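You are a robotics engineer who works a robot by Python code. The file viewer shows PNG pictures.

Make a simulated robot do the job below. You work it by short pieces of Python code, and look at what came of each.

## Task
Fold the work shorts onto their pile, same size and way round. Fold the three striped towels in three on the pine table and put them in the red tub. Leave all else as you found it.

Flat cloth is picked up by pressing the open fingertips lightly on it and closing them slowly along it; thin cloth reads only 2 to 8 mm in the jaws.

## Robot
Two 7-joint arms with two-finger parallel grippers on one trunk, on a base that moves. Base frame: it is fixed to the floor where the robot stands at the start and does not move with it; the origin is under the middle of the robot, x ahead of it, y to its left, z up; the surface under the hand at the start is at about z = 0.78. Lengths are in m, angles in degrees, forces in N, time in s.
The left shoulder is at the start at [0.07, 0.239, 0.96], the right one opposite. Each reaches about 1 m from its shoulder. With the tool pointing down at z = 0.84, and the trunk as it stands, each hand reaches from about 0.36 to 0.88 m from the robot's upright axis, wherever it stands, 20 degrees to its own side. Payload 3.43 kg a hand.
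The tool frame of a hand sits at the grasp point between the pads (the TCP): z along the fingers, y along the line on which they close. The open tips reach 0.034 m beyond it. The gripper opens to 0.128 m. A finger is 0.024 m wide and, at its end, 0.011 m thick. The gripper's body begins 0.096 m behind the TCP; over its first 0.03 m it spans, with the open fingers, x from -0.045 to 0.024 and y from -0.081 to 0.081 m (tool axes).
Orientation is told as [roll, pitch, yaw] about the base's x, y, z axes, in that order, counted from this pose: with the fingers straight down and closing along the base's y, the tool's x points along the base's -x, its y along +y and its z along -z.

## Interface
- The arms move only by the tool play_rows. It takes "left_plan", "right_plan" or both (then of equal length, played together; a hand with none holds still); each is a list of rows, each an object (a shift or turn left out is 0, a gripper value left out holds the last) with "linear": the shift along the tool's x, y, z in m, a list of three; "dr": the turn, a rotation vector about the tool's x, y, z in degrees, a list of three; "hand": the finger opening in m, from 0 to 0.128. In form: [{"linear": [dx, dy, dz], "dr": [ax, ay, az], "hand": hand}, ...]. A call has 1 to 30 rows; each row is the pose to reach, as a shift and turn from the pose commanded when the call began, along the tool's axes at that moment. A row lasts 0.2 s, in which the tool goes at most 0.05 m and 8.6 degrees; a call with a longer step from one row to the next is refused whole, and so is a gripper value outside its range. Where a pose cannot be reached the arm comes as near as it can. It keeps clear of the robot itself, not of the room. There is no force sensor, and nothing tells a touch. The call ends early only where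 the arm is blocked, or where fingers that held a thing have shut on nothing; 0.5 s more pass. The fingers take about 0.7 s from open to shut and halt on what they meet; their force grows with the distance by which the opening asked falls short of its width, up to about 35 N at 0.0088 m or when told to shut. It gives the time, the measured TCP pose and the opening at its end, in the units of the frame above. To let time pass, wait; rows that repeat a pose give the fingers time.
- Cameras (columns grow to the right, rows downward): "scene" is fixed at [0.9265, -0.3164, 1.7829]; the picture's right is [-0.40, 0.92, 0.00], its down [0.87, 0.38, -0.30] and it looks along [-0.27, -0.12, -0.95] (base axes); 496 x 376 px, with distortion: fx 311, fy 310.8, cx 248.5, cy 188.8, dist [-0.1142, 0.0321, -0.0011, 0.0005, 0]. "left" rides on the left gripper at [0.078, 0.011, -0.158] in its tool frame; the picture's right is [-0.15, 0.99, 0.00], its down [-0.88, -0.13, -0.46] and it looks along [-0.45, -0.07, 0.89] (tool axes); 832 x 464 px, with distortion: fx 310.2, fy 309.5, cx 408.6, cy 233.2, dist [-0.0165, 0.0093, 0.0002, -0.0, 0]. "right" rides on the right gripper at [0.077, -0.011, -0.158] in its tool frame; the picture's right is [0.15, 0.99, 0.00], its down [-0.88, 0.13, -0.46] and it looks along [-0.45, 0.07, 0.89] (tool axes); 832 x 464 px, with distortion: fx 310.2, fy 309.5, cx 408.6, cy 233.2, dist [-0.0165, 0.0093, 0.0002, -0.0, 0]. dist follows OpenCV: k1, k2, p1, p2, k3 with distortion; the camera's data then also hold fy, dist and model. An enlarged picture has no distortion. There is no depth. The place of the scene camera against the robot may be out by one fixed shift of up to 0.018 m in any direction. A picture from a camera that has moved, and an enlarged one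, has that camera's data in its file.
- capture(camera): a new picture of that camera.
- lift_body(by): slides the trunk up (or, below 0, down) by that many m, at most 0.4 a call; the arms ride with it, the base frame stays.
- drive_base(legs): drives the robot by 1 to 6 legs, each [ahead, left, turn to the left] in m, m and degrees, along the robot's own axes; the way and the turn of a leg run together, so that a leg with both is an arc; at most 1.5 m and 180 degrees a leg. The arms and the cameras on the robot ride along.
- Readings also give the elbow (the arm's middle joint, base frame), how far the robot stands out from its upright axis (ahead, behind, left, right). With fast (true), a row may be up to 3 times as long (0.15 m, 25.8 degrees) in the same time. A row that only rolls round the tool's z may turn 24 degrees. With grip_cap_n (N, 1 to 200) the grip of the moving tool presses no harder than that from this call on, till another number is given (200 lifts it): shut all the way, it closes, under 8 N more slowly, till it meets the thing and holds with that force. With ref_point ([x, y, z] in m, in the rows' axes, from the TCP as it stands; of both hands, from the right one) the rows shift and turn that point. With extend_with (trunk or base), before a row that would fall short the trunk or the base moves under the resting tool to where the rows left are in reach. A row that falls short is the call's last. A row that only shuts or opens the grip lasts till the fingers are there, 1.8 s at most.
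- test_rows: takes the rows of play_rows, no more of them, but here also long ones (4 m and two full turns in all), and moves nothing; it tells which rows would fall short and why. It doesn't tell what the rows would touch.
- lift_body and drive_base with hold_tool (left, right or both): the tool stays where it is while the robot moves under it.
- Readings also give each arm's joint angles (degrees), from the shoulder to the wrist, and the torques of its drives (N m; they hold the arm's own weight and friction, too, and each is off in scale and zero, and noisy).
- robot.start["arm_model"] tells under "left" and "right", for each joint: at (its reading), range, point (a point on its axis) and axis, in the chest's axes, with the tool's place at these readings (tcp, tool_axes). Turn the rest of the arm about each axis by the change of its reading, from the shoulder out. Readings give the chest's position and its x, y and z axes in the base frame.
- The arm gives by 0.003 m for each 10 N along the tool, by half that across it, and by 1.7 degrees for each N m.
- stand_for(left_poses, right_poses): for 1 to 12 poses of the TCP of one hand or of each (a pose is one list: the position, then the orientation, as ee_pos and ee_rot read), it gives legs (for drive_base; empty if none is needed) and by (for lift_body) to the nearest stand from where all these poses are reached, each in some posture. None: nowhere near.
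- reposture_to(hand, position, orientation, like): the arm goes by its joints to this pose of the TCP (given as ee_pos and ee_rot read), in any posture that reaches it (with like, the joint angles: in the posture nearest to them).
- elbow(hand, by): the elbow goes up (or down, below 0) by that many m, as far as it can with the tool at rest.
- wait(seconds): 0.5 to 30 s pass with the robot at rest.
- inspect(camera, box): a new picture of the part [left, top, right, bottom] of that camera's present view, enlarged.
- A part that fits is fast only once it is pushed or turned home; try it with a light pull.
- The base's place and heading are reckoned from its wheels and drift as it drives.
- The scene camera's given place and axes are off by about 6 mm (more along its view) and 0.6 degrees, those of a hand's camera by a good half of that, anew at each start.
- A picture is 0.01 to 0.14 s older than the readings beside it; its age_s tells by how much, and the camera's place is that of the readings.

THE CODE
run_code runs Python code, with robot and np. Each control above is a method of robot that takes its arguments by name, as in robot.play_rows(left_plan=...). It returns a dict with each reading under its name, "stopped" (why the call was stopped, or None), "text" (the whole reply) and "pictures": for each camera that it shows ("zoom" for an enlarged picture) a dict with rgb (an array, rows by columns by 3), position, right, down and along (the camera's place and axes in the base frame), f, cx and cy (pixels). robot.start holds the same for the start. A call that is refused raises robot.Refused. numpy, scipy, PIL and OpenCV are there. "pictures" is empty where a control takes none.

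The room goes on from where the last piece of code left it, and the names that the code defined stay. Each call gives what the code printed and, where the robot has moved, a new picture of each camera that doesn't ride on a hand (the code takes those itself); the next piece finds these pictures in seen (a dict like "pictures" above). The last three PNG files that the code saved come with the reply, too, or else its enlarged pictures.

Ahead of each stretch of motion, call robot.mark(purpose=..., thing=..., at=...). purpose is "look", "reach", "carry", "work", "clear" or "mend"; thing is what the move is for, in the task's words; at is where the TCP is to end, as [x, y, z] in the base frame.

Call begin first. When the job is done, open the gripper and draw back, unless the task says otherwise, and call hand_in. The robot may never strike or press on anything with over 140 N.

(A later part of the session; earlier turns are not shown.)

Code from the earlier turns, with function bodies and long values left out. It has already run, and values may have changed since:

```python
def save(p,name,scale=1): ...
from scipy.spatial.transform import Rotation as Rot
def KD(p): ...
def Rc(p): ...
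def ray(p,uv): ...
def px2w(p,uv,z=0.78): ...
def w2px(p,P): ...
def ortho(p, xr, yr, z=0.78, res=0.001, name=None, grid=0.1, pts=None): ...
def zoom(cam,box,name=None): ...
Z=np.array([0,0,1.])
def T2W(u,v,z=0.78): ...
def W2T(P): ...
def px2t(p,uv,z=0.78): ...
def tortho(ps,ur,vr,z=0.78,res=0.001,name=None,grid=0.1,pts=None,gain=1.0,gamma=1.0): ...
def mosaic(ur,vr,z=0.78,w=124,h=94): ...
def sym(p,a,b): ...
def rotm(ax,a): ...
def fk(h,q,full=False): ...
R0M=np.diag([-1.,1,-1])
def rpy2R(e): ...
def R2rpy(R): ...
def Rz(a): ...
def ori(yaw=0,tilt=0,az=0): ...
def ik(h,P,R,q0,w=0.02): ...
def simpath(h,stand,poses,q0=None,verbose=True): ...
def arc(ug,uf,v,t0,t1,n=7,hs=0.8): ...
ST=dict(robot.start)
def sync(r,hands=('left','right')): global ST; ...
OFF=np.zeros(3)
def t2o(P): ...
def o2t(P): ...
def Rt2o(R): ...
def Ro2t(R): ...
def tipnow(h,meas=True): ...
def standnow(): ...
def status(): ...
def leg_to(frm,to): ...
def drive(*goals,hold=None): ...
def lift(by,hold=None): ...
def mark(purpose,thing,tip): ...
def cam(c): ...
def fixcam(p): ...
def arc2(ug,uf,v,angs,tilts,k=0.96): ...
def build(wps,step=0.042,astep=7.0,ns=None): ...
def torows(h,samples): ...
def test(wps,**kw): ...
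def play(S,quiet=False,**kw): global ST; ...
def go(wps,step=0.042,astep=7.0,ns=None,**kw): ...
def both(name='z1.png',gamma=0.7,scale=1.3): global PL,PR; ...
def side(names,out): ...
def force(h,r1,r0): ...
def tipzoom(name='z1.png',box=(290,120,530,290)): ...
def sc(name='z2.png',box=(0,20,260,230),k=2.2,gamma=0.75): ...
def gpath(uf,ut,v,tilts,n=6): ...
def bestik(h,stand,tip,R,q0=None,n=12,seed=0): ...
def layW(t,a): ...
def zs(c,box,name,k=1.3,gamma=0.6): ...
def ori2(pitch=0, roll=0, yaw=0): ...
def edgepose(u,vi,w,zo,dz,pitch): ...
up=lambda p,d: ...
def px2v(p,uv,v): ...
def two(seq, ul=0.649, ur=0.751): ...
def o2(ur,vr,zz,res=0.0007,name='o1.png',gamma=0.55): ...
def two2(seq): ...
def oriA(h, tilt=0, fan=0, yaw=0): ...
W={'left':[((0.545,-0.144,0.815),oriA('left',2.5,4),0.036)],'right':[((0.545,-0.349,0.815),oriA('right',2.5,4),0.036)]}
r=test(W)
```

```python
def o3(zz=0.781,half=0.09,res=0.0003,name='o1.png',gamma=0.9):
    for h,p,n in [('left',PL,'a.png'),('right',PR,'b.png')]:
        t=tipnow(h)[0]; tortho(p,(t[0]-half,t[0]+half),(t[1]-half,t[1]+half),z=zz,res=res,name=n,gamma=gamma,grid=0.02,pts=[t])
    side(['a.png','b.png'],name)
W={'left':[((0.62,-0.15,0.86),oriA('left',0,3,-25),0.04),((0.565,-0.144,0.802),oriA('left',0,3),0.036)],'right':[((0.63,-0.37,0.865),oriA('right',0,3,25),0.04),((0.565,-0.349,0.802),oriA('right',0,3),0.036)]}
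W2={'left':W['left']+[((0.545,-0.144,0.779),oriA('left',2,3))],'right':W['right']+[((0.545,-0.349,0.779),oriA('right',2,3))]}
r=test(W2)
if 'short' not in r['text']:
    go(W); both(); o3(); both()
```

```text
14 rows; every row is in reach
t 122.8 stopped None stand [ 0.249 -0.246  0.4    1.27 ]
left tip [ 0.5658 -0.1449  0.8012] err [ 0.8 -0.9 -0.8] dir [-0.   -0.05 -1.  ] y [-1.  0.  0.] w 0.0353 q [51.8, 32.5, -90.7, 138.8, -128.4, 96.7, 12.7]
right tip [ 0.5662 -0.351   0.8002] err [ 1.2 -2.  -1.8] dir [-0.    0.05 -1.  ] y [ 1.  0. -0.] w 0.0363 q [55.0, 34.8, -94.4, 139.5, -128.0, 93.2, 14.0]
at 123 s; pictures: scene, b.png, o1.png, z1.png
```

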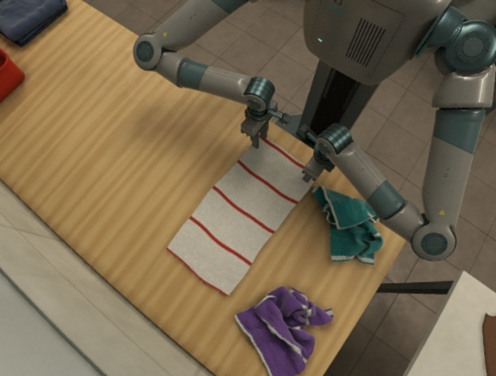

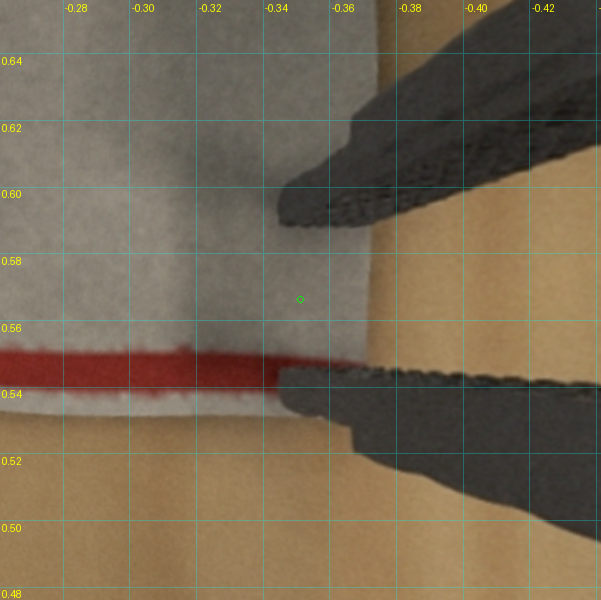

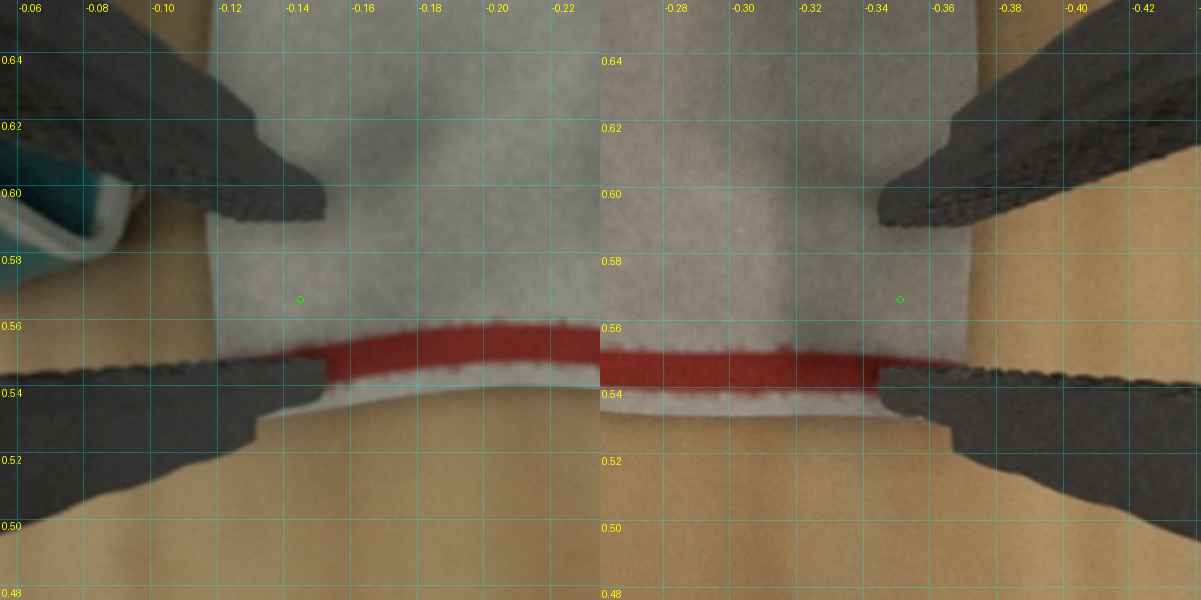

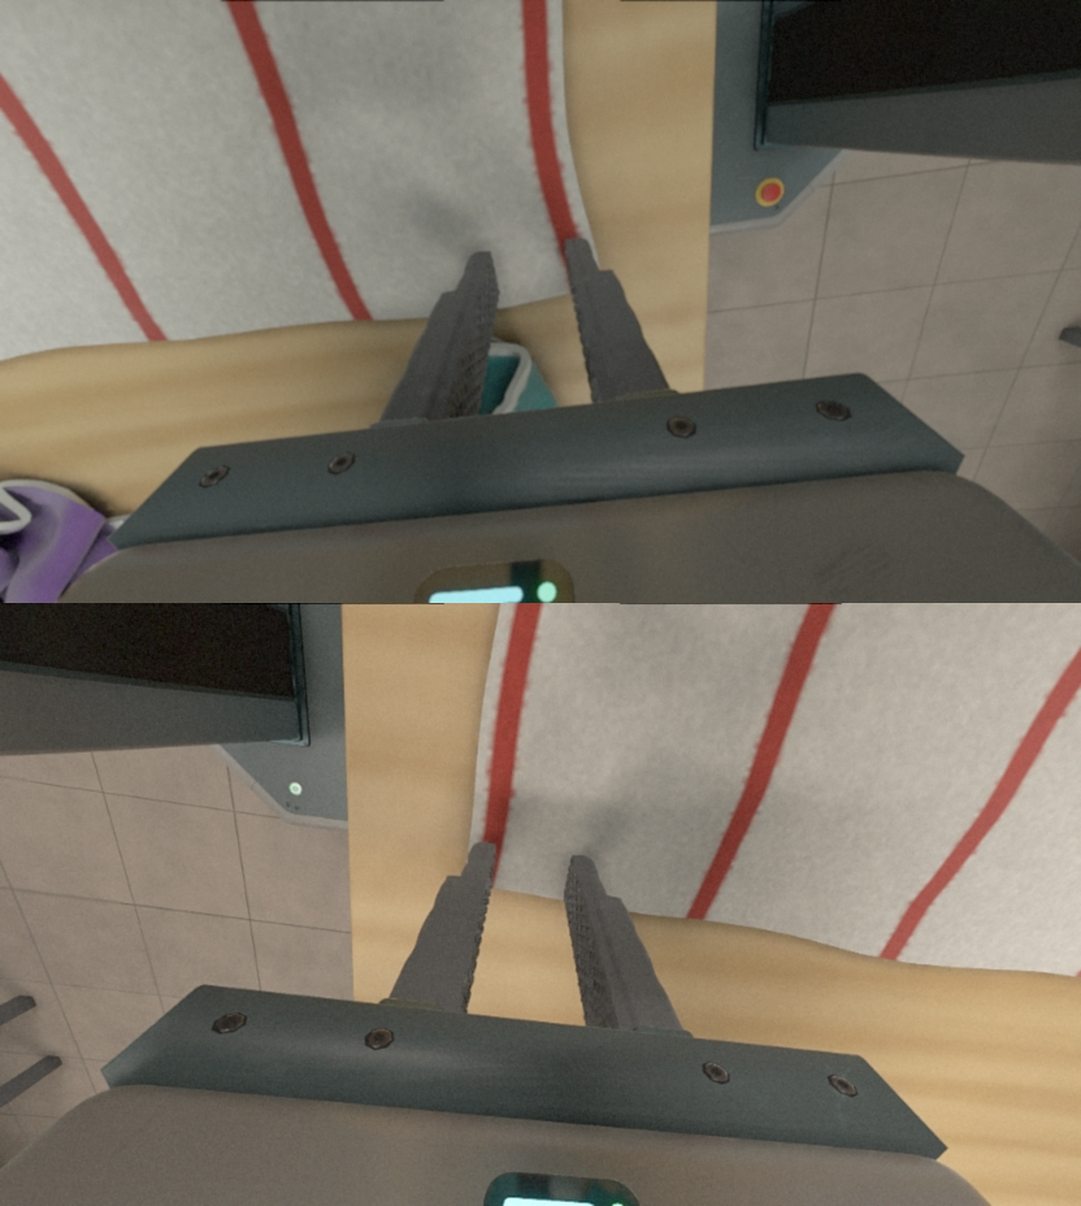

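```python
def poseA(I,n,w,Rb,zo=0.7775,dz=0.0015,rmax=10):
    n=np.array([n[0],n[1],0.]); n/=np.linalg.norm(n)
    r=np.arcsin(min(dz/w,np.sin(np.radians(rmax))))
    R=Rot.from_rotvec(np.cross(Z,n)*r).as_matrix()@Rb   # outer finger lower
    p=np.array([I[0],I[1],zo])+n*0.5*w*np.cos(r)+Z*(0.5*w*np.sin(r)+0.012*abs(Rb[2,0]))
    return (p,R,w)
IL=(0.560,-0.143); IR=(0.559,-0.350); n=(-1,0)
pl=poseA(IL,n,0.035,oriA('left',0,2)); pr=poseA(IR,n,0.035,oriA('right',0,2))
print(pl[0],pl[1][:,2],pl[1][:,1])
W={'left':[up(pl,0.008),pl],'right':[up(pr,0.008),pr]}
r=test(W,ns=[2,2]); r0=ST
if 'short' not in r['text']:
    r1=go(W,ns=[2,2]); print([force(h,r1,r0).round(1) for h in W]); tipzoom(box=(320,130,500,250))
```

```text
[ 0.54251608 -0.143       0.77866879] [ 0.04283104 -0.0348995  -0.9984726 ] [-9.99081211e-01  2.21909341e-16 -4.28571429e-02]
4 rows; every row is in reach
t 124.0 stopped None stand [ 0.249 -0.246  0.4    1.271]
left tip [ 0.5446 -0.1442  0.7823] err [ 2.1 -1.2  3.6] dir [ 0.05 -0.04 -1.  ] y [-1.    0.   -0.05] w 0.0353 q [49.2, 31.3, -95.5, 140.3, -136.7, 98.5, 16.0]
right tip [ 0.5432 -0.3521  0.7817] err [ 1.6 -2.1  3. ] dir [ 0.05  0.03 -1.  ] y [1.   0.   0.05] w 0.0365 q [51.8, 33.2, -99.1, 141.4, -136.8, 96.1, 18.1]
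[array([ 2.5, -2.6,  9.8]), array([ 3.1, -2.4, 12.9])]
at 124 s; pictures: scene, z1.png
```

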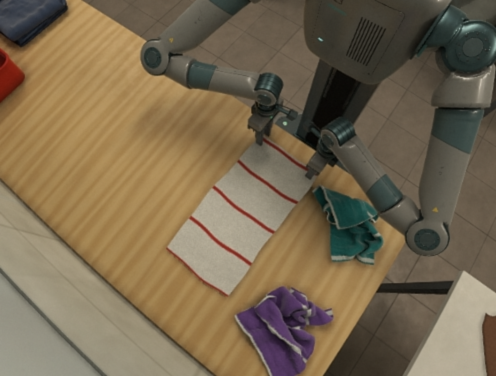

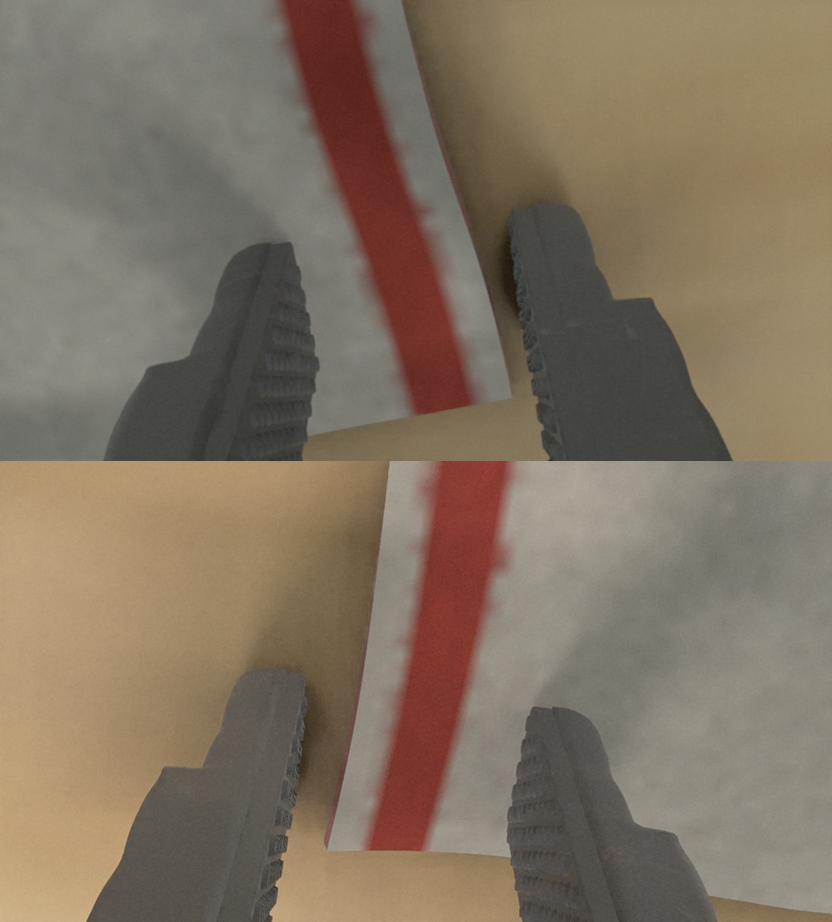

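```python
def closeA(spec,ws,zo=0.778,dz=0.003,rmax=12):
    W={h:[poseA(I,n,w,Rb,zo,dz,rmax) for w in ws] for h,(I,n,Rb) in spec.items()}
    for h in W:
        I,n,Rb=spec[h]; p=poseA(I,n,0.006,Rb,zo,dz,rmax); W[h].append((p[0],W[h][-1][1],0.0))
    return W
mark('work','white striped towel',(0.555,-0.25,0.78))
W=closeA({'left':(IL,n,oriA('left',0,2)),'right':(IR,n,oriA('right',0,2))},[0.029,0.021,0.013])
r=test(W,ns=[1,2,2,2])
if 'short' not in r['text']:
    r1=go(W,ns=[1,2,2,2]); tipzoom(box=(320,130,500,250))
```

```text
7 rows; every row is in reach
t 125.8 stopped None stand [ 0.249 -0.246  0.4    1.27 ]
left tip [ 0.5539 -0.1446  0.7832] err [-3.2 -1.6  4.2] dir [ 0.2  -0.03 -0.98] y [-0.98  0.01 -0.2 ] w 0.004 q [48.0, 30.0, -99.3, 142.6, -148.0, 102.8, 17.9]
right tip [ 0.549  -0.3517  0.7831] err [-7.  -1.7  4.1] dir [ 0.19  0.04 -0.98] y [0.98 0.   0.19] w 0.0084 q [50.2, 32.3, -102.2, 144.0, -147.5, 100.4, 20.3]
at 126 s; pictures: scene, z1.png
```

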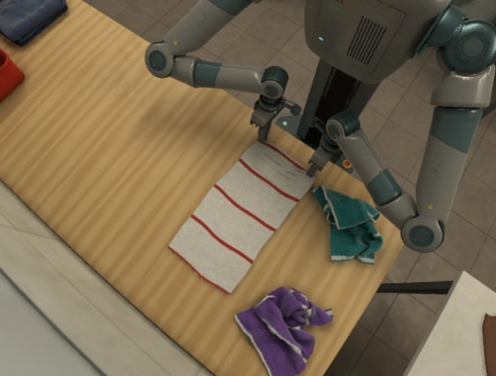

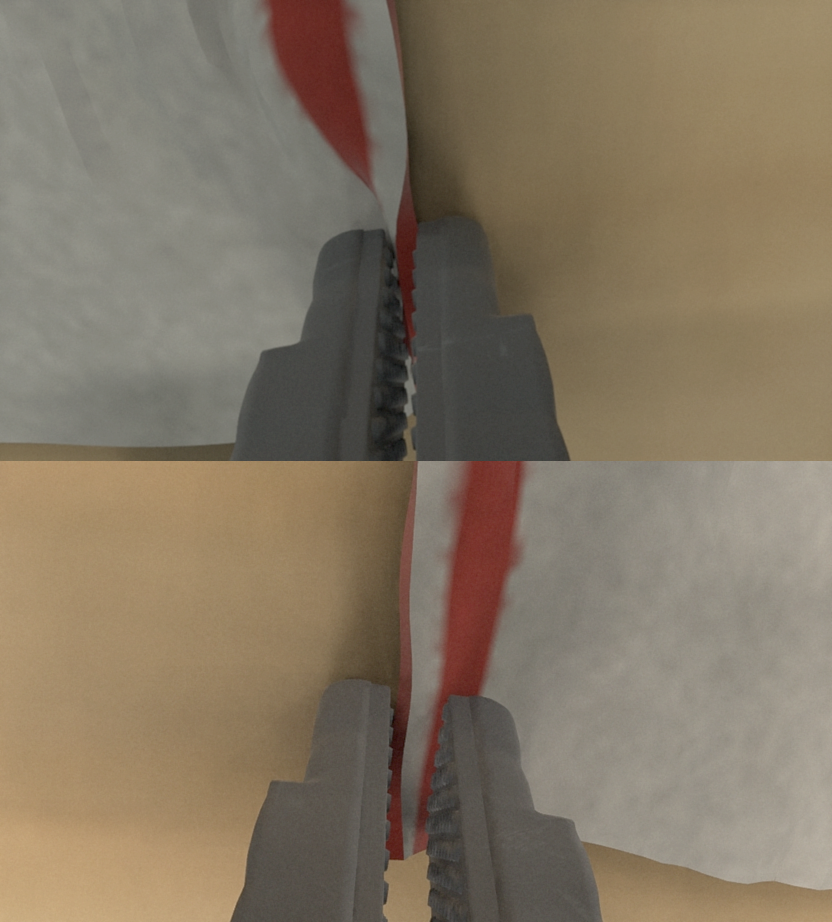

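```python
mark('work','white striped towel',(0.62,-0.25,0.86))
W={'left':[((0.575,-0.143,0.80),oriA('left',6,3)),((0.62,-0.143,0.86),oriA('left',0,3))],'right':[((0.575,-0.350,0.80),oriA('right',6,3)),((0.62,-0.350,0.86),oriA('right',0,3))]}
r=test(W,step=0.02)
if 'short' not in r['text']:
    go(W,step=0.02); tipzoom(box=(290,100,530,270)); z=sc(box=(150,110,350,310))
```

```text
6 rows; every row is in reach
t 127.5 stopped None stand [ 0.249 -0.246  0.4    1.27 ]
left tip [ 0.6208 -0.1443  0.8597] err [ 0.8 -1.3 -0.3] dir [-0.   -0.05 -1.  ] y [-1.  0.  0.] w 0.0034 q [60.3, 32.8, -84.3, 136.1, -115.7, 97.1, 9.2]
right tip [ 0.6214 -0.3519  0.8591] err [ 1.4 -1.9 -0.9] dir [-0.    0.05 -1.  ] y [ 1. -0. -0.] w 0.0025 q [64.0, 35.6, -88.8, 137.2, -115.3, 92.9, 10.5]
at 128 s; pictures: scene, z1.png, z2.png
```

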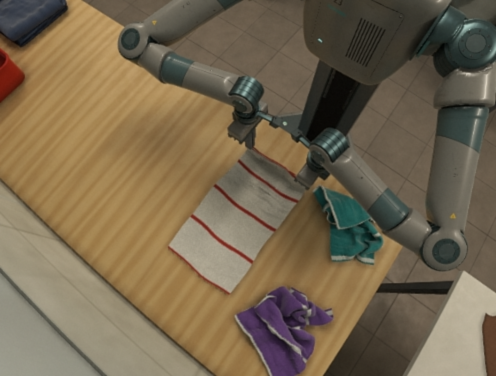

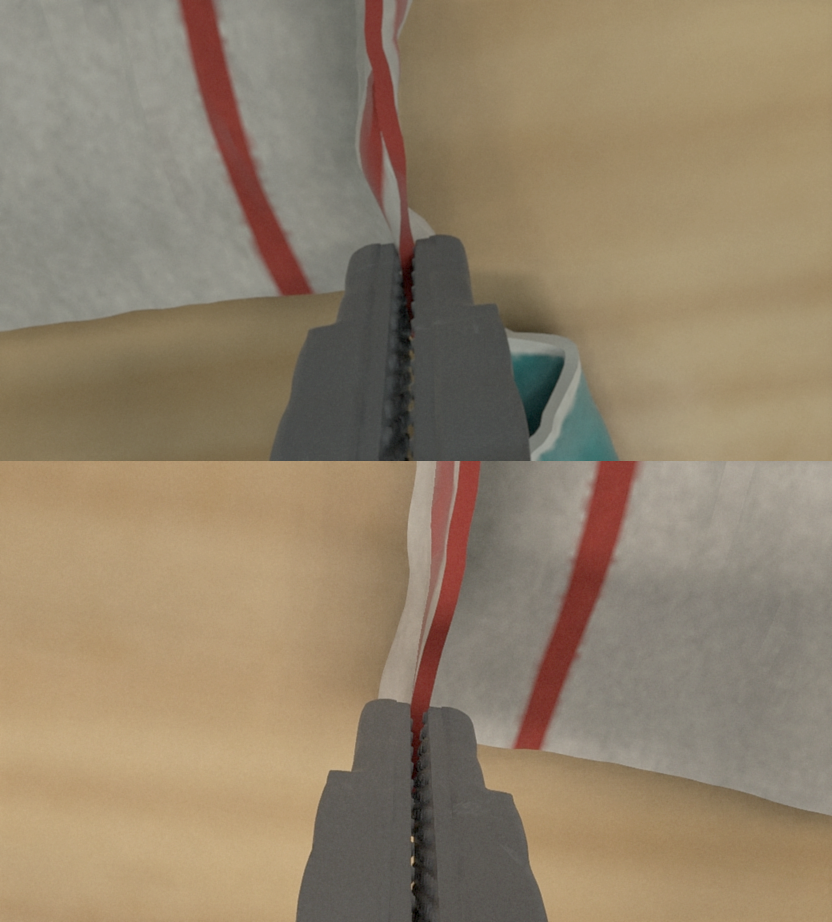

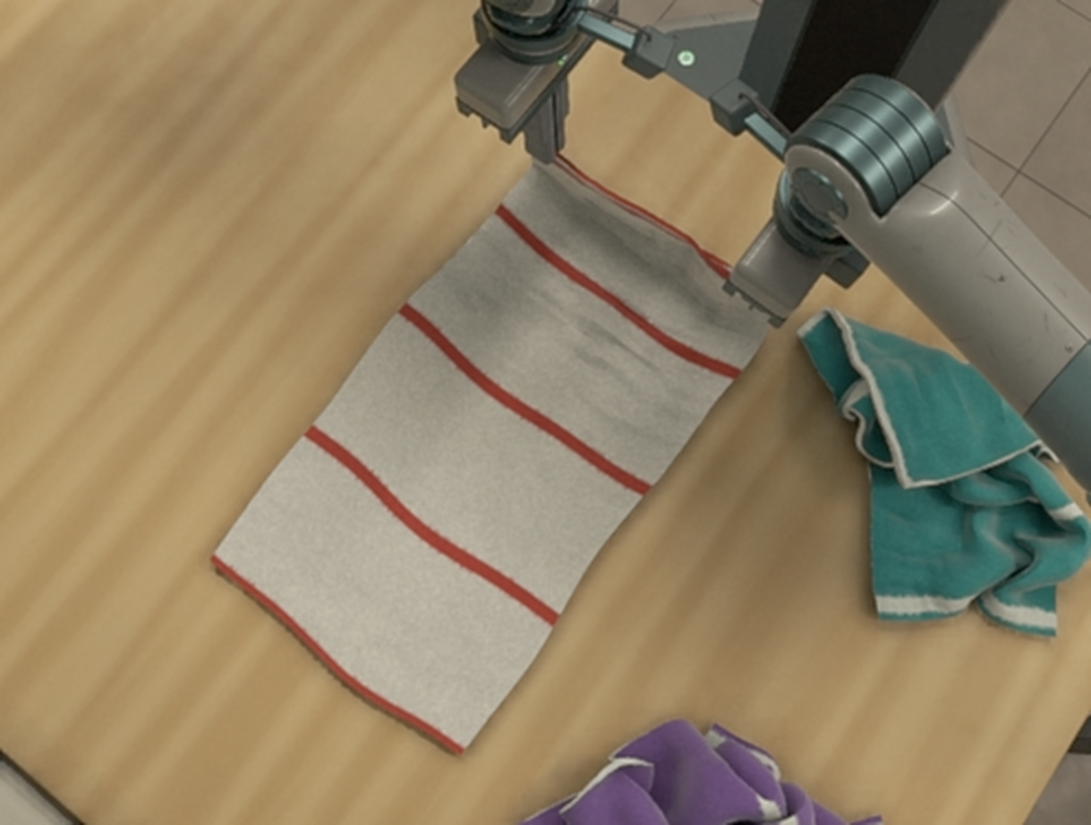

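```python
c=px2t(z,np.array([[212,562],[463,753]])/2.2,0.782); print(c.round(3))
uF=c[:,0].mean(); u0=uF-0.513; print(u0)
def AA(seq,vl,vr,fan=3):
    return {'left':[((u,vl,zz),oriA('left',t,fan)) for u,zz,t in seq],'right':[((u,vr,zz),oriA('right',t,fan)) for u,zz,t in seq]}
W=AA([(u0+0.155,0.915,-4),(u0+0.235,0.858,-18),(u0+0.308,0.797,-32)],-0.143,-0.350)
r=test(W,step=0.022)
if 'short' not in r['text']:
    mark('work','white striped towel',(u0+0.308,-0.25,0.797))
    go(W,step=0.022); both(); z=sc(box=(150,110,350,310))
```

```text
[[ 1.04  -0.365  0.782]
 [ 1.033 -0.118  0.782]]
0.5234889981651171
14 rows; every row is in reach
t 131.1 stopped None stand [ 0.249 -0.246  0.4    1.27 ]
left tip [ 0.8332 -0.1439  0.7962] err [ 1.7 -0.9 -0.8] dir [-0.52 -0.05 -0.85] y [-0.85  0.    0.52] w 0.0027 q [65.6, 13.2, -80.1, 55.3, -88.8, 101.4, -47.3]
right tip [ 0.8329 -0.3518  0.7952] err [ 1.4 -1.8 -1.8] dir [-0.53  0.05 -0.85] y [ 0.85  0.   -0.53] w 0.0025 q [67.1, 15.6, -84.0, 57.0, -85.2, 99.3, -47.3]
at 131 s; pictures: scene, z1.png, z2.png
```

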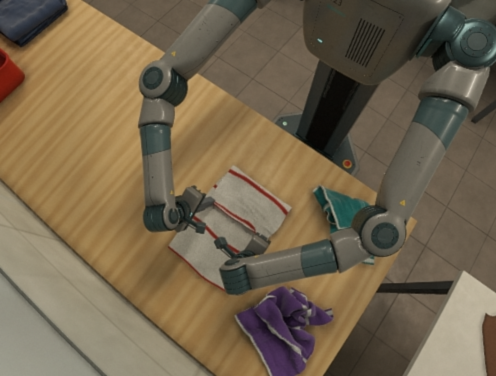

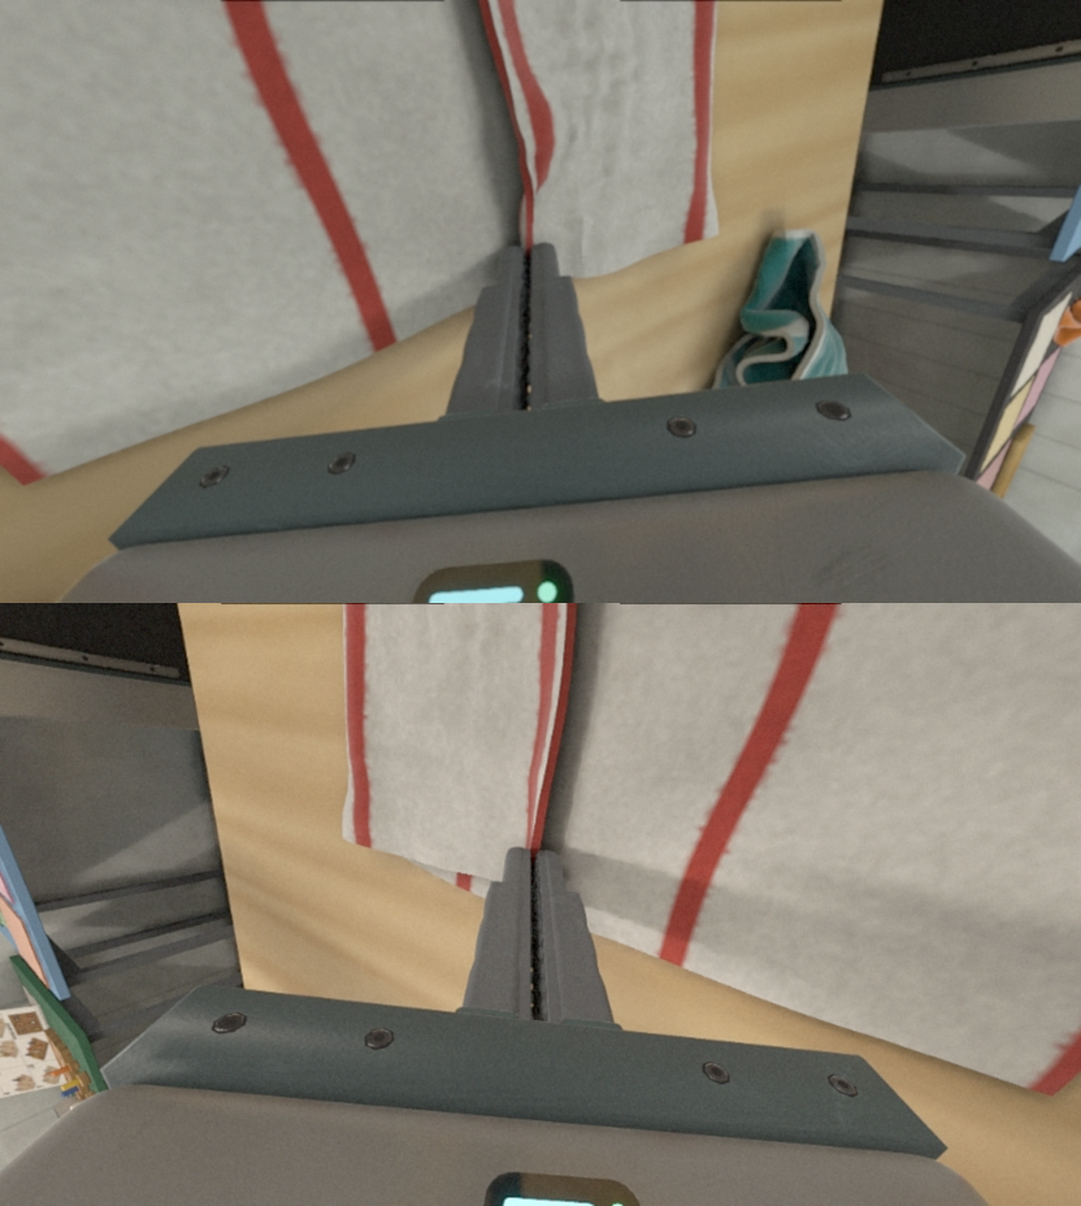

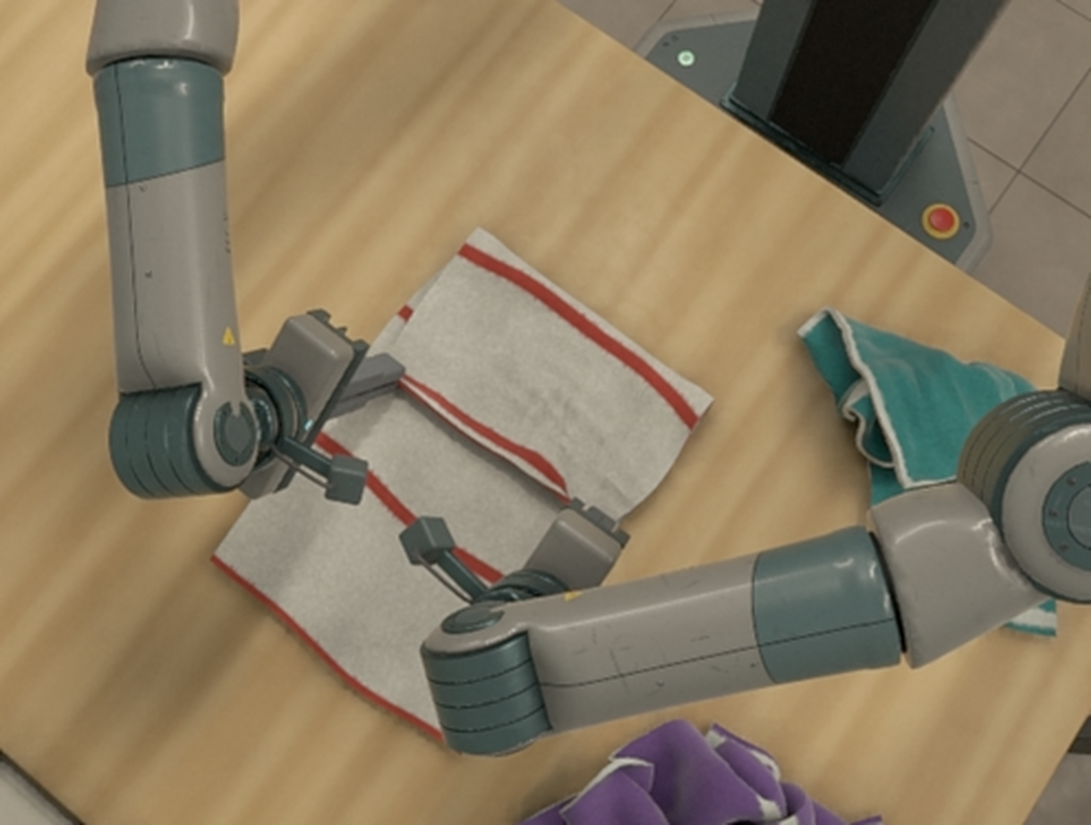

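```python
print('fold',px2t(z,np.array([[480,228],[713,402]])/2.2,0.785).round(3))
W={'left':[((u0+0.312,-0.143,0.799),oriA('left',-32,3),0.022),((u0+0.35,-0.142,0.812),oriA('left',-24,3),0.03),((1.015,-0.139,0.806),oriA('left',0,2),0.032)],
   'right':[((u0+0.312,-0.350,0.799),oriA('right',-32,3),0.022),((u0+0.35,-0.349,0.812),oriA('right',-24,3),0.03),((1.02,-0.345,0.806),oriA('right',0,2),0.032)]}
W2={'left':W['left']+[((1.02,-0.139,0.779),oriA('left',-8,2))],'right':W['right']+[((1.025,-0.345,0.779),oriA('right',-8,2))]}
r=test(W2,ns=[2,2,0,0])
if 'short' not in r['text']:
    mark('reach','white striped towel',(1.02,-0.245,0.806))
    go(W,ns=[2,2,0]); both(); o3(); both(); z=sc(box=(150,110,350,310))
```

```text
fold [[ 0.689 -0.37   0.785]
 [ 0.695 -0.124  0.785]]
9 rows; left hand would fall short: row 9 (row 9: the arm is stretched; short by 0.012 m and 3.0 degrees; the last pose is in reach with the trunk moved by -0.1 m; with extend_with the robot looks for a place from which the rows are in reach)
right hand would fall short: row 9 (row 9: the arm is stretched; short by 0.013 m and 3.0 degrees; the last pose is in reach with the trunk moved by -0.1 m; with extend_with the robot looks for a place from which the rows are in reach)
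at 131 s; pictures: scene
```

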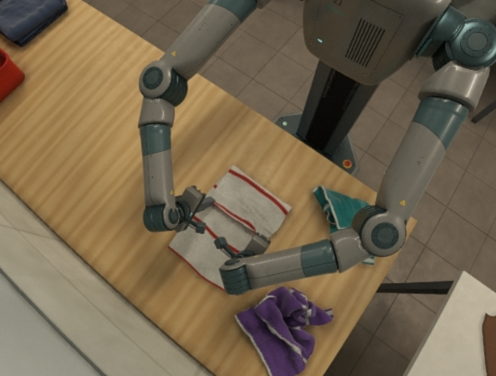

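```python
W2={'left':W['left']+[((1.021,-0.139,0.779),oriA('left',-3,2)),((1.011,-0.139,0.779),oriA('left',-6,2))],'right':W['right']+[((1.027,-0.345,0.779),oriA('right',-3,2)),((1.017,-0.345,0.779),oriA('right',-6,2))]}
r=test(W2,ns=[2,2,0,1,1])
if 'short' not in r['text']:
    mark('reach','white striped towel',(1.02,-0.245,0.806))
    go(W,ns=[2,2,0]); both(); o3(); both(); z=sc(box=(150,110,350,310))
```

```text
10 rows; right hand would fall short: row 10 (row 10: the arm is stretched; short by 0.004 m and 2.0 degrees; the last pose is in reach with the trunk moved by -0.05 m; with extend_with the robot looks for a place from which the rows are in reach)
at 131 s; pictures: scene
```

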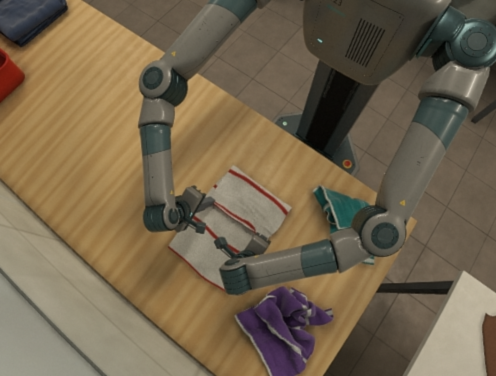

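```python
W={'left':[((u0+0.312,-0.143,0.799),oriA('left',-32,3),0.022),((u0+0.35,-0.142,0.815),oriA('left',-24,3),0.03),((1.02,-0.139,0.856),oriA('left',-2,2),0.032)],
   'right':[((u0+0.312,-0.350,0.799),oriA('right',-32,3),0.022),((u0+0.35,-0.349,0.815),oriA('right',-24,3),0.03),((1.025,-0.345,0.856),oriA('right',-2,2),0.032)]}
r=test(W,ns=[2,2,0])
if 'short' not in r['text']:
    mark('reach','white striped towel',(1.02,-0.245,0.806))
    go(W,ns=[2,2,0]); lift(-0.05); status(); both(); o3(); both(); z=sc(box=(150,110,350,310))
```

```text
9 rows; every row is in reach
t 134.7 stopped None stand [ 0.249 -0.246  0.4    1.27 ]
left tip [ 1.021  -0.1401  0.8554] err [ 1.  -1.1 -0.6] dir [-0.03 -0.03 -1.  ] y [-1.   -0.    0.03] w 0.0304 q [75.8, 8.8, -81.2, 44.2, -101.9, 84.7, -55.3]
right tip [ 1.0262 -0.3464  0.8543] err [ 1.2 -1.4 -1.7] dir [-0.03  0.03 -1.  ] y [ 1.    0.   -0.03] w 0.0302 q [77.0, 9.4, -84.6, 43.3, -98.7, 83.1, -56.0]
t 136.0 stopped None stand [ 0.249 -0.246  0.4    1.22 ]
left tip [ 1.0208 -0.1398  0.8062] err [0. 0. 0.] dir [-0.03 -0.03 -1.  ] y [-1.   -0.    0.03] w 0.0304 q [76.1, 8.9, -81.7, 44.4, -101.3, 84.6, -55.3]
right tip [ 1.0259 -0.3468  0.8054] err [0. 0. 0.] dir [-0.03  0.03 -1.  ] y [ 1.    0.   -0.03] w 0.0302 q [77.2, 9.5, -85.0, 43.4, -98.2, 83.1, -56.0]
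at 136 s; pictures: scene, o1.png, z1.png, z2.png
```

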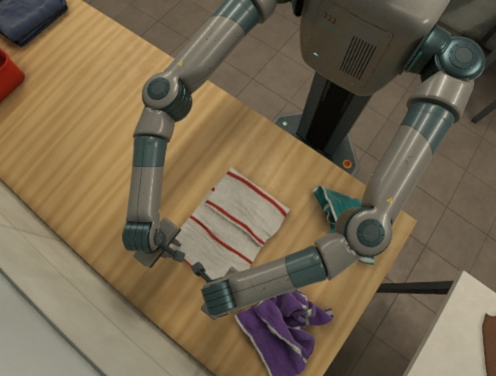

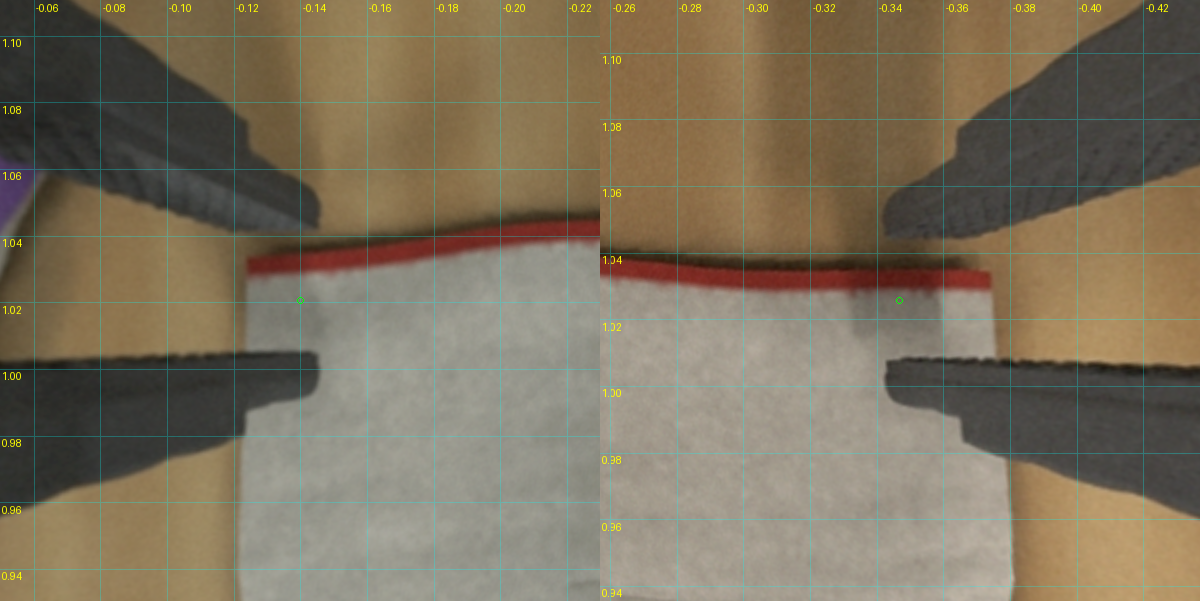

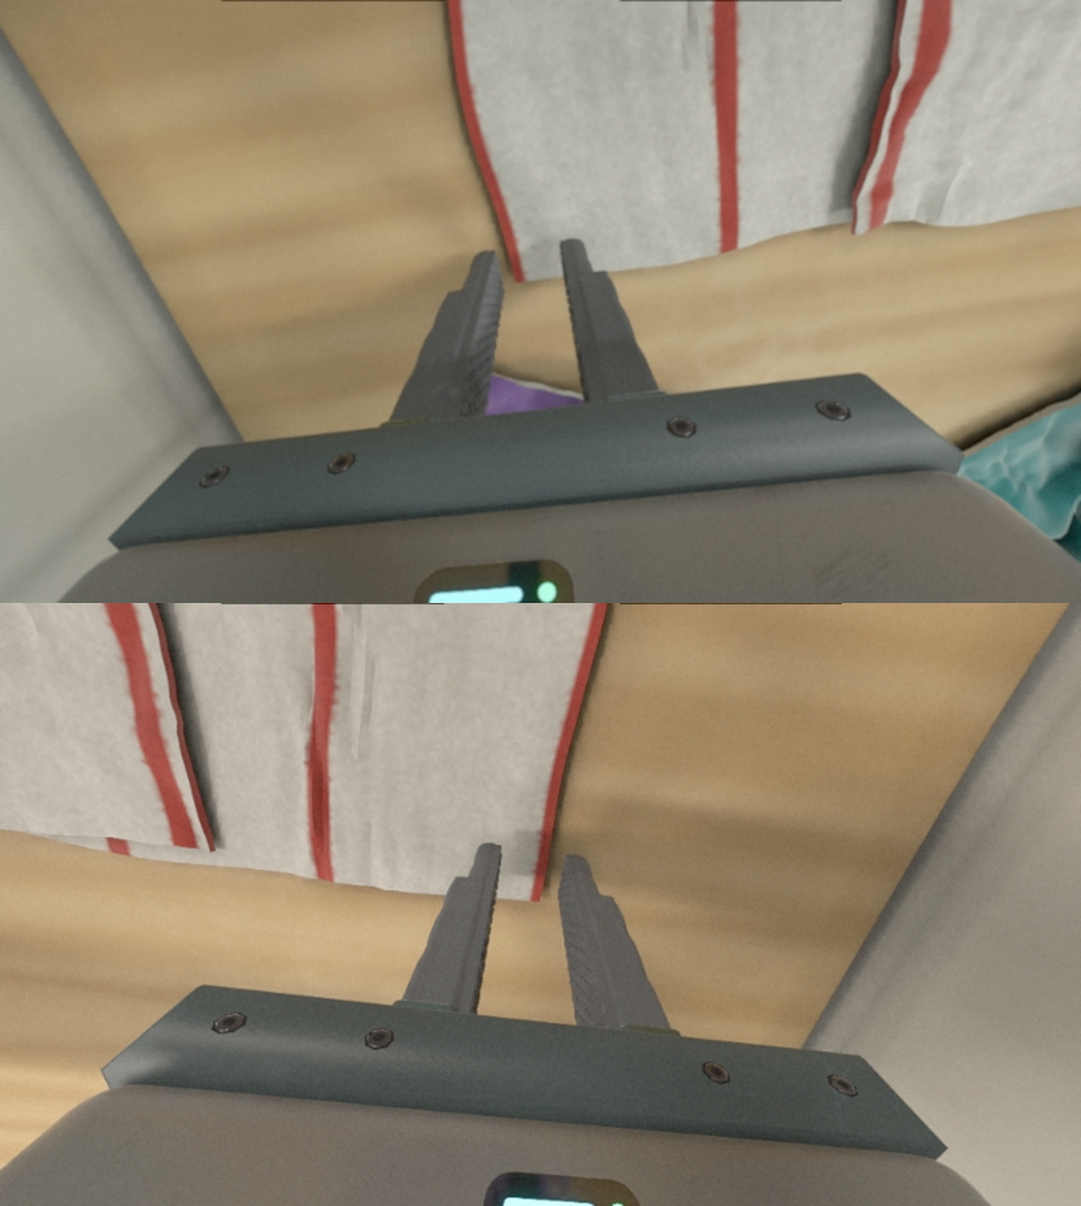

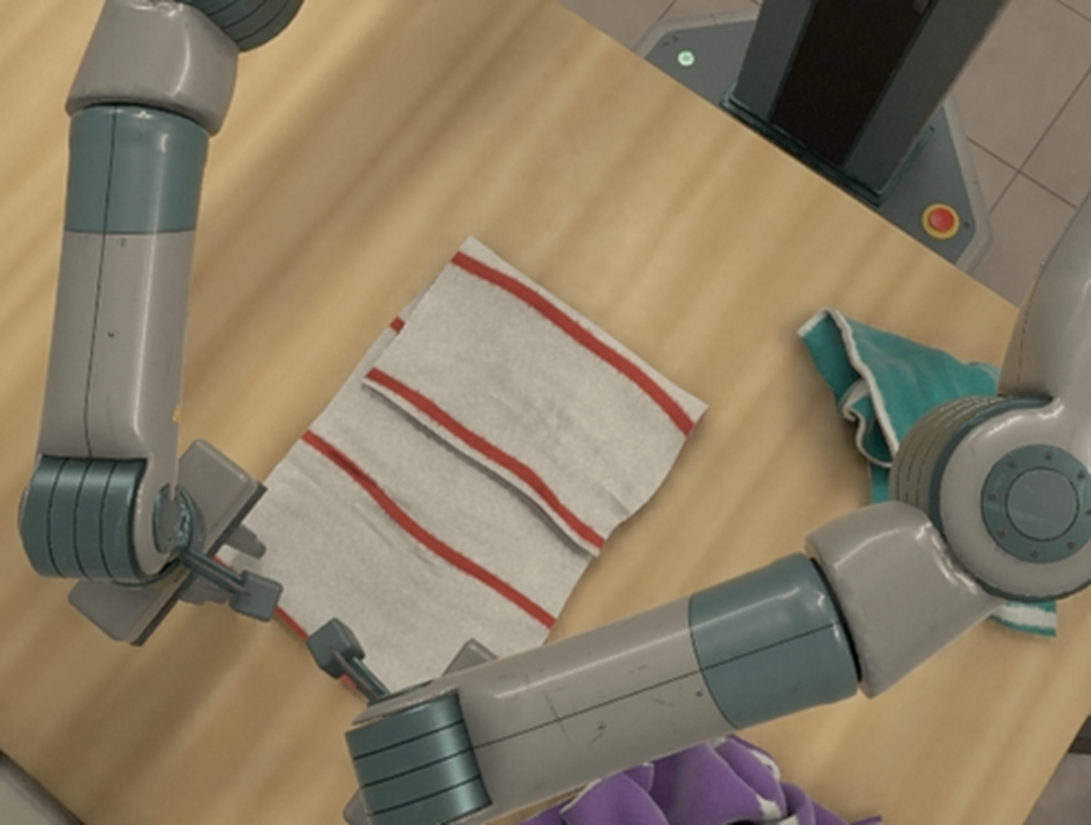

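```python
print('fold, flap edge',px2t(z,np.array([[470,237],[708,408],[362,383],[598,555]])/2.2,0.785).round(3))
IL=(1.007,-0.144); IR=(1.006,-0.352); n=(1,0)
spec={'left':(IL,n,oriA('left',0,2)),'right':(IR,n,oriA('right',0,2))}
def downA(spec,w,zo=0.7785,dz=0.003,rmax=10):
    P={h:poseA(I,n,w,Rb,zo,dz,rmax) for h,(I,n,Rb) in spec.items()}
    return {h:[up(p,0.008),p] for h,p in P.items()}
W=downA(spec,0.033); Wc=closeA(spec,[0.027,0.02,0.013],zo=0.7785,rmax=8)
r=test({h:W[h]+Wc[h] for h in W},ns=[2,2,1,2,2,2]); r0=ST
if 'short' not in r['text']:
    r1=go(W,ns=[2,2]); print([force(h,r1,r0).round(1) for h in W]); tipzoom('z2.png',box=(320,130,500,250))
    mark('work','white striped towel',(1.01,-0.25,0.78))
    go(Wc,ns=[1,2,2,2]); tipzoom(box=(320,130,500,250))
```

```text
fold, flap edge [[ 0.701 -0.372  0.785]
 [ 0.701 -0.124  0.785]
 [ 0.856 -0.363  0.785]
 [ 0.852 -0.125  0.785]]
11 rows; every row is in reach
t 137.1 stopped None stand [ 0.249 -0.246  0.4    1.22 ]
left tip [ 1.025  -0.1446  0.7835] err [ 1.6 -0.6  3. ] dir [-0.09 -0.03 -1.  ] y [-1.    0.01  0.09] w 0.0334 q [75.5, 1.3, -81.6, 26.9, -99.8, 84.3, -65.5]
right tip [ 1.0234 -0.3514  0.7829] err [1.  0.6 2.4] dir [-0.09  0.03 -1.  ] y [ 1.    0.   -0.09] w 0.0332 q [75.9, 5.2, -84.8, 32.1, -96.8, 83.6, -63.0]
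[array([ 0.4, -0.2,  6.5]), array([-0.6,  0.6,  6.1])]
t 139.2 stopped None stand [ 0.249 -0.246  0.4    1.22 ]
left tip [ 1.0126 -0.1453  0.7852] err [ 2.6 -1.3  5.9] dir [-0.13 -0.04 -0.99] y [-0.99  0.    0.13] w 0.0055 q [75.8, 1.2, -83.0, 26.7, -97.3, 86.3, -65.5]
right tip [ 1.0116 -0.3512  0.7847] err [2.6 0.8 5.4] dir [-0.13  0.03 -0.99] y [ 0.99 -0.   -0.13] w 0.0053 q [75.9, 5.0, -84.6, 31.7, -95.7, 86.0, -62.9]
at 139 s; pictures: scene, z2.png, z1.png
```

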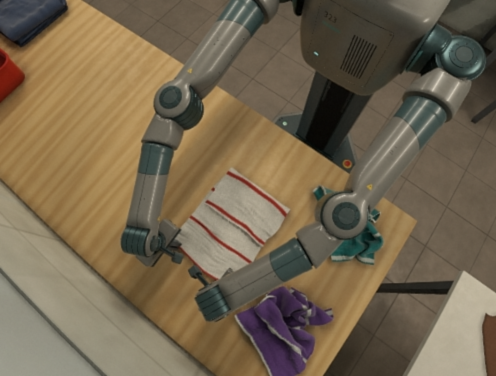

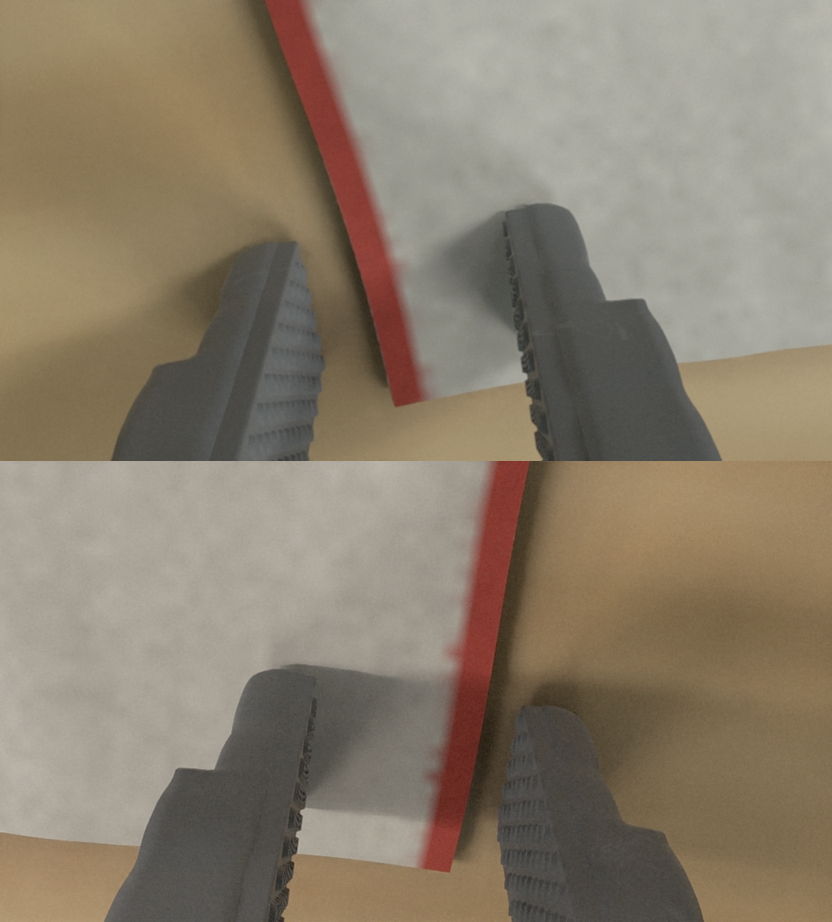

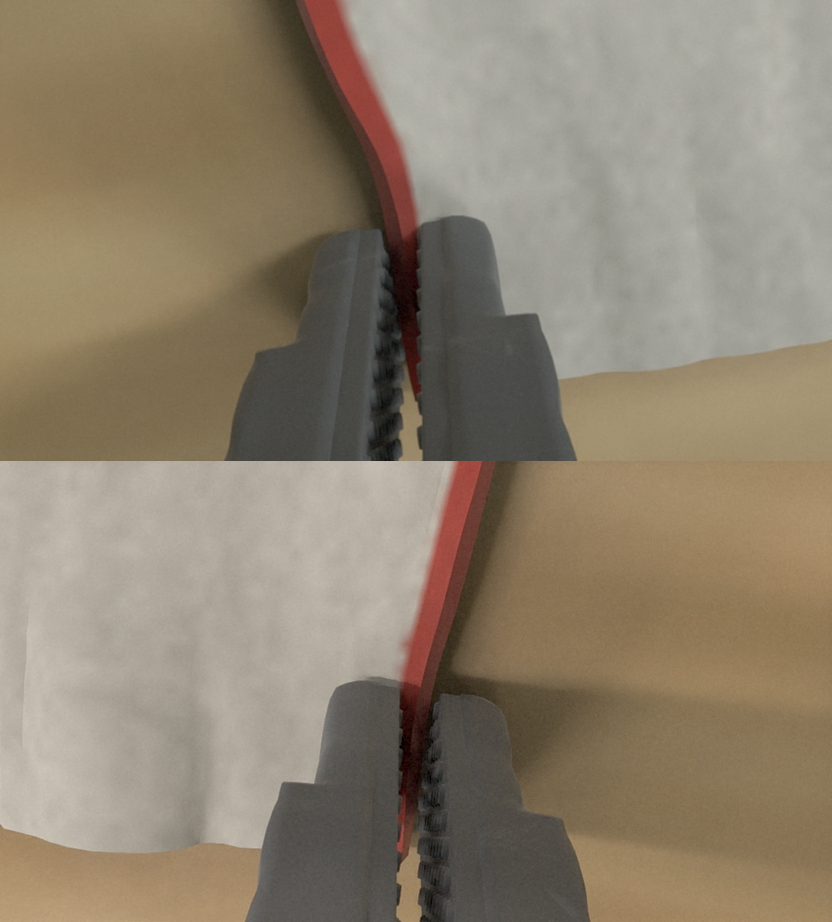

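```python
W={'left':[((1.008,-0.144,0.795),oriA('left',-6,2)),((0.98,-0.144,0.83),oriA('left',-2,3))],'right':[((1.007,-0.352,0.795),oriA('right',-6,2)),((0.98,-0.352,0.83),oriA('right',-2,3))]}
mark('work','white striped towel',(0.98,-0.25,0.83))
try: go(W,step=0.014)
except RuntimeError: pass
tipzoom(box=(290,100,530,270))
```

```text
t 141.5 stopped None stand [ 0.249 -0.246  0.4    1.22 ]
left tip [ 0.9803 -0.1438  0.8297] err [ 0.3  0.2 -0.3] dir [-0.03 -0.05 -1.  ] y [-1.    0.    0.03] w 0.0025 q [75.8, 15.9, -80.8, 62.3, -101.2, 87.3, -45.1]
right tip [ 0.9794 -0.3515  0.8295] err [-0.6  0.5 -0.5] dir [-0.04  0.06 -1.  ] y [ 1.   -0.   -0.04] w 0.0027 q [77.4, 18.5, -84.4, 63.9, -97.9, 85.1, -44.4]
at 142 s; pictures: scene, z1.png
```

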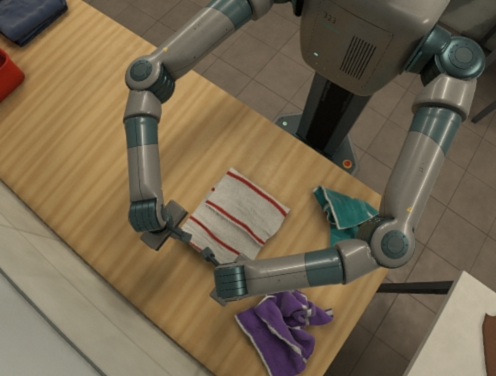

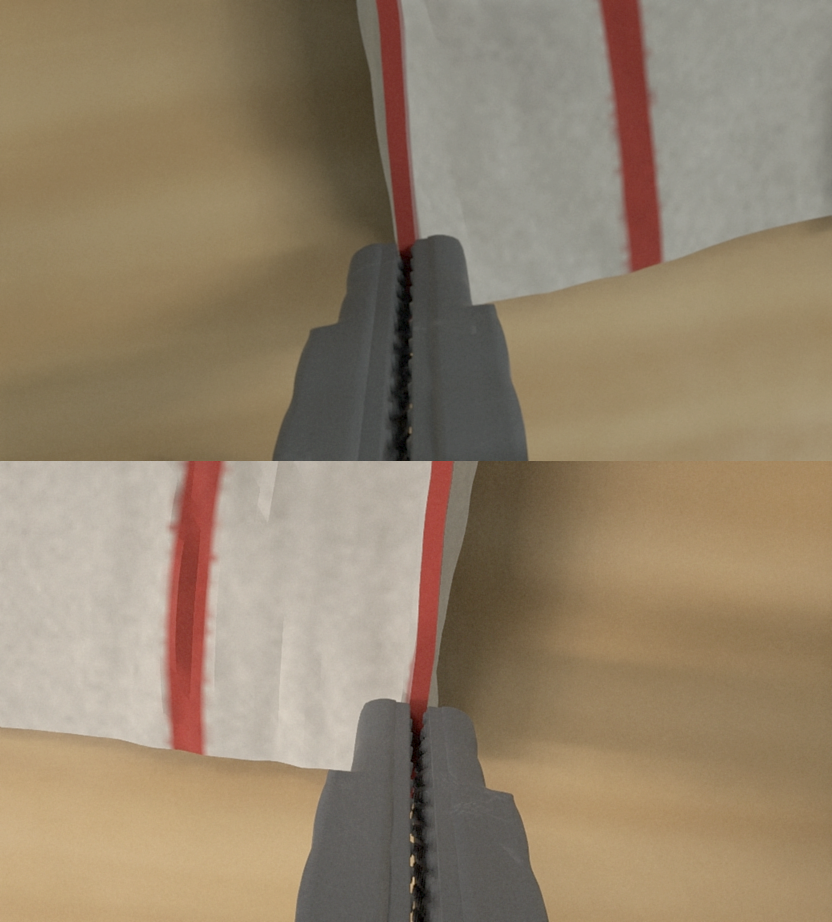

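```python
for tt in [30,24,18]:
    W=AA([(0.885,0.922,4),(0.795,0.862,0.6*tt),(0.708,0.802,tt)],-0.144,-0.352)
    r=test(W,step=0.022)
    if 'short' not in r['text']: break
print(tt)
if 'short' not in r['text']:
    mark('work','white striped towel',(0.708,-0.25,0.802))
    go(W,step=0.022); both(); z=sc(box=(150,110,350,310))
```

```text
17 rows; every row is in reach
30
t 145.5 stopped None stand [ 0.249 -0.246  0.4    1.22 ]
left tip [ 0.7079 -0.1433  0.8015] err [-0.1  0.7 -0.5] dir [ 0.5  -0.05 -0.87] y [-0.87  0.   -0.5 ] w 0.0025 q [59.9, 32.5, -96.5, 139.3, -153.7, 99.3, 11.8]
right tip [ 0.7076 -0.3516  0.8015] err [-0.4  0.4 -0.5] dir [ 0.5   0.06 -0.86] y [ 0.87 -0.    0.5 ] w 0.0027 q [62.9, 34.5, -100.3, 140.5, -153.8, 97.2, 14.7]
at 146 s; pictures: scene, z1.png, z2.png
```

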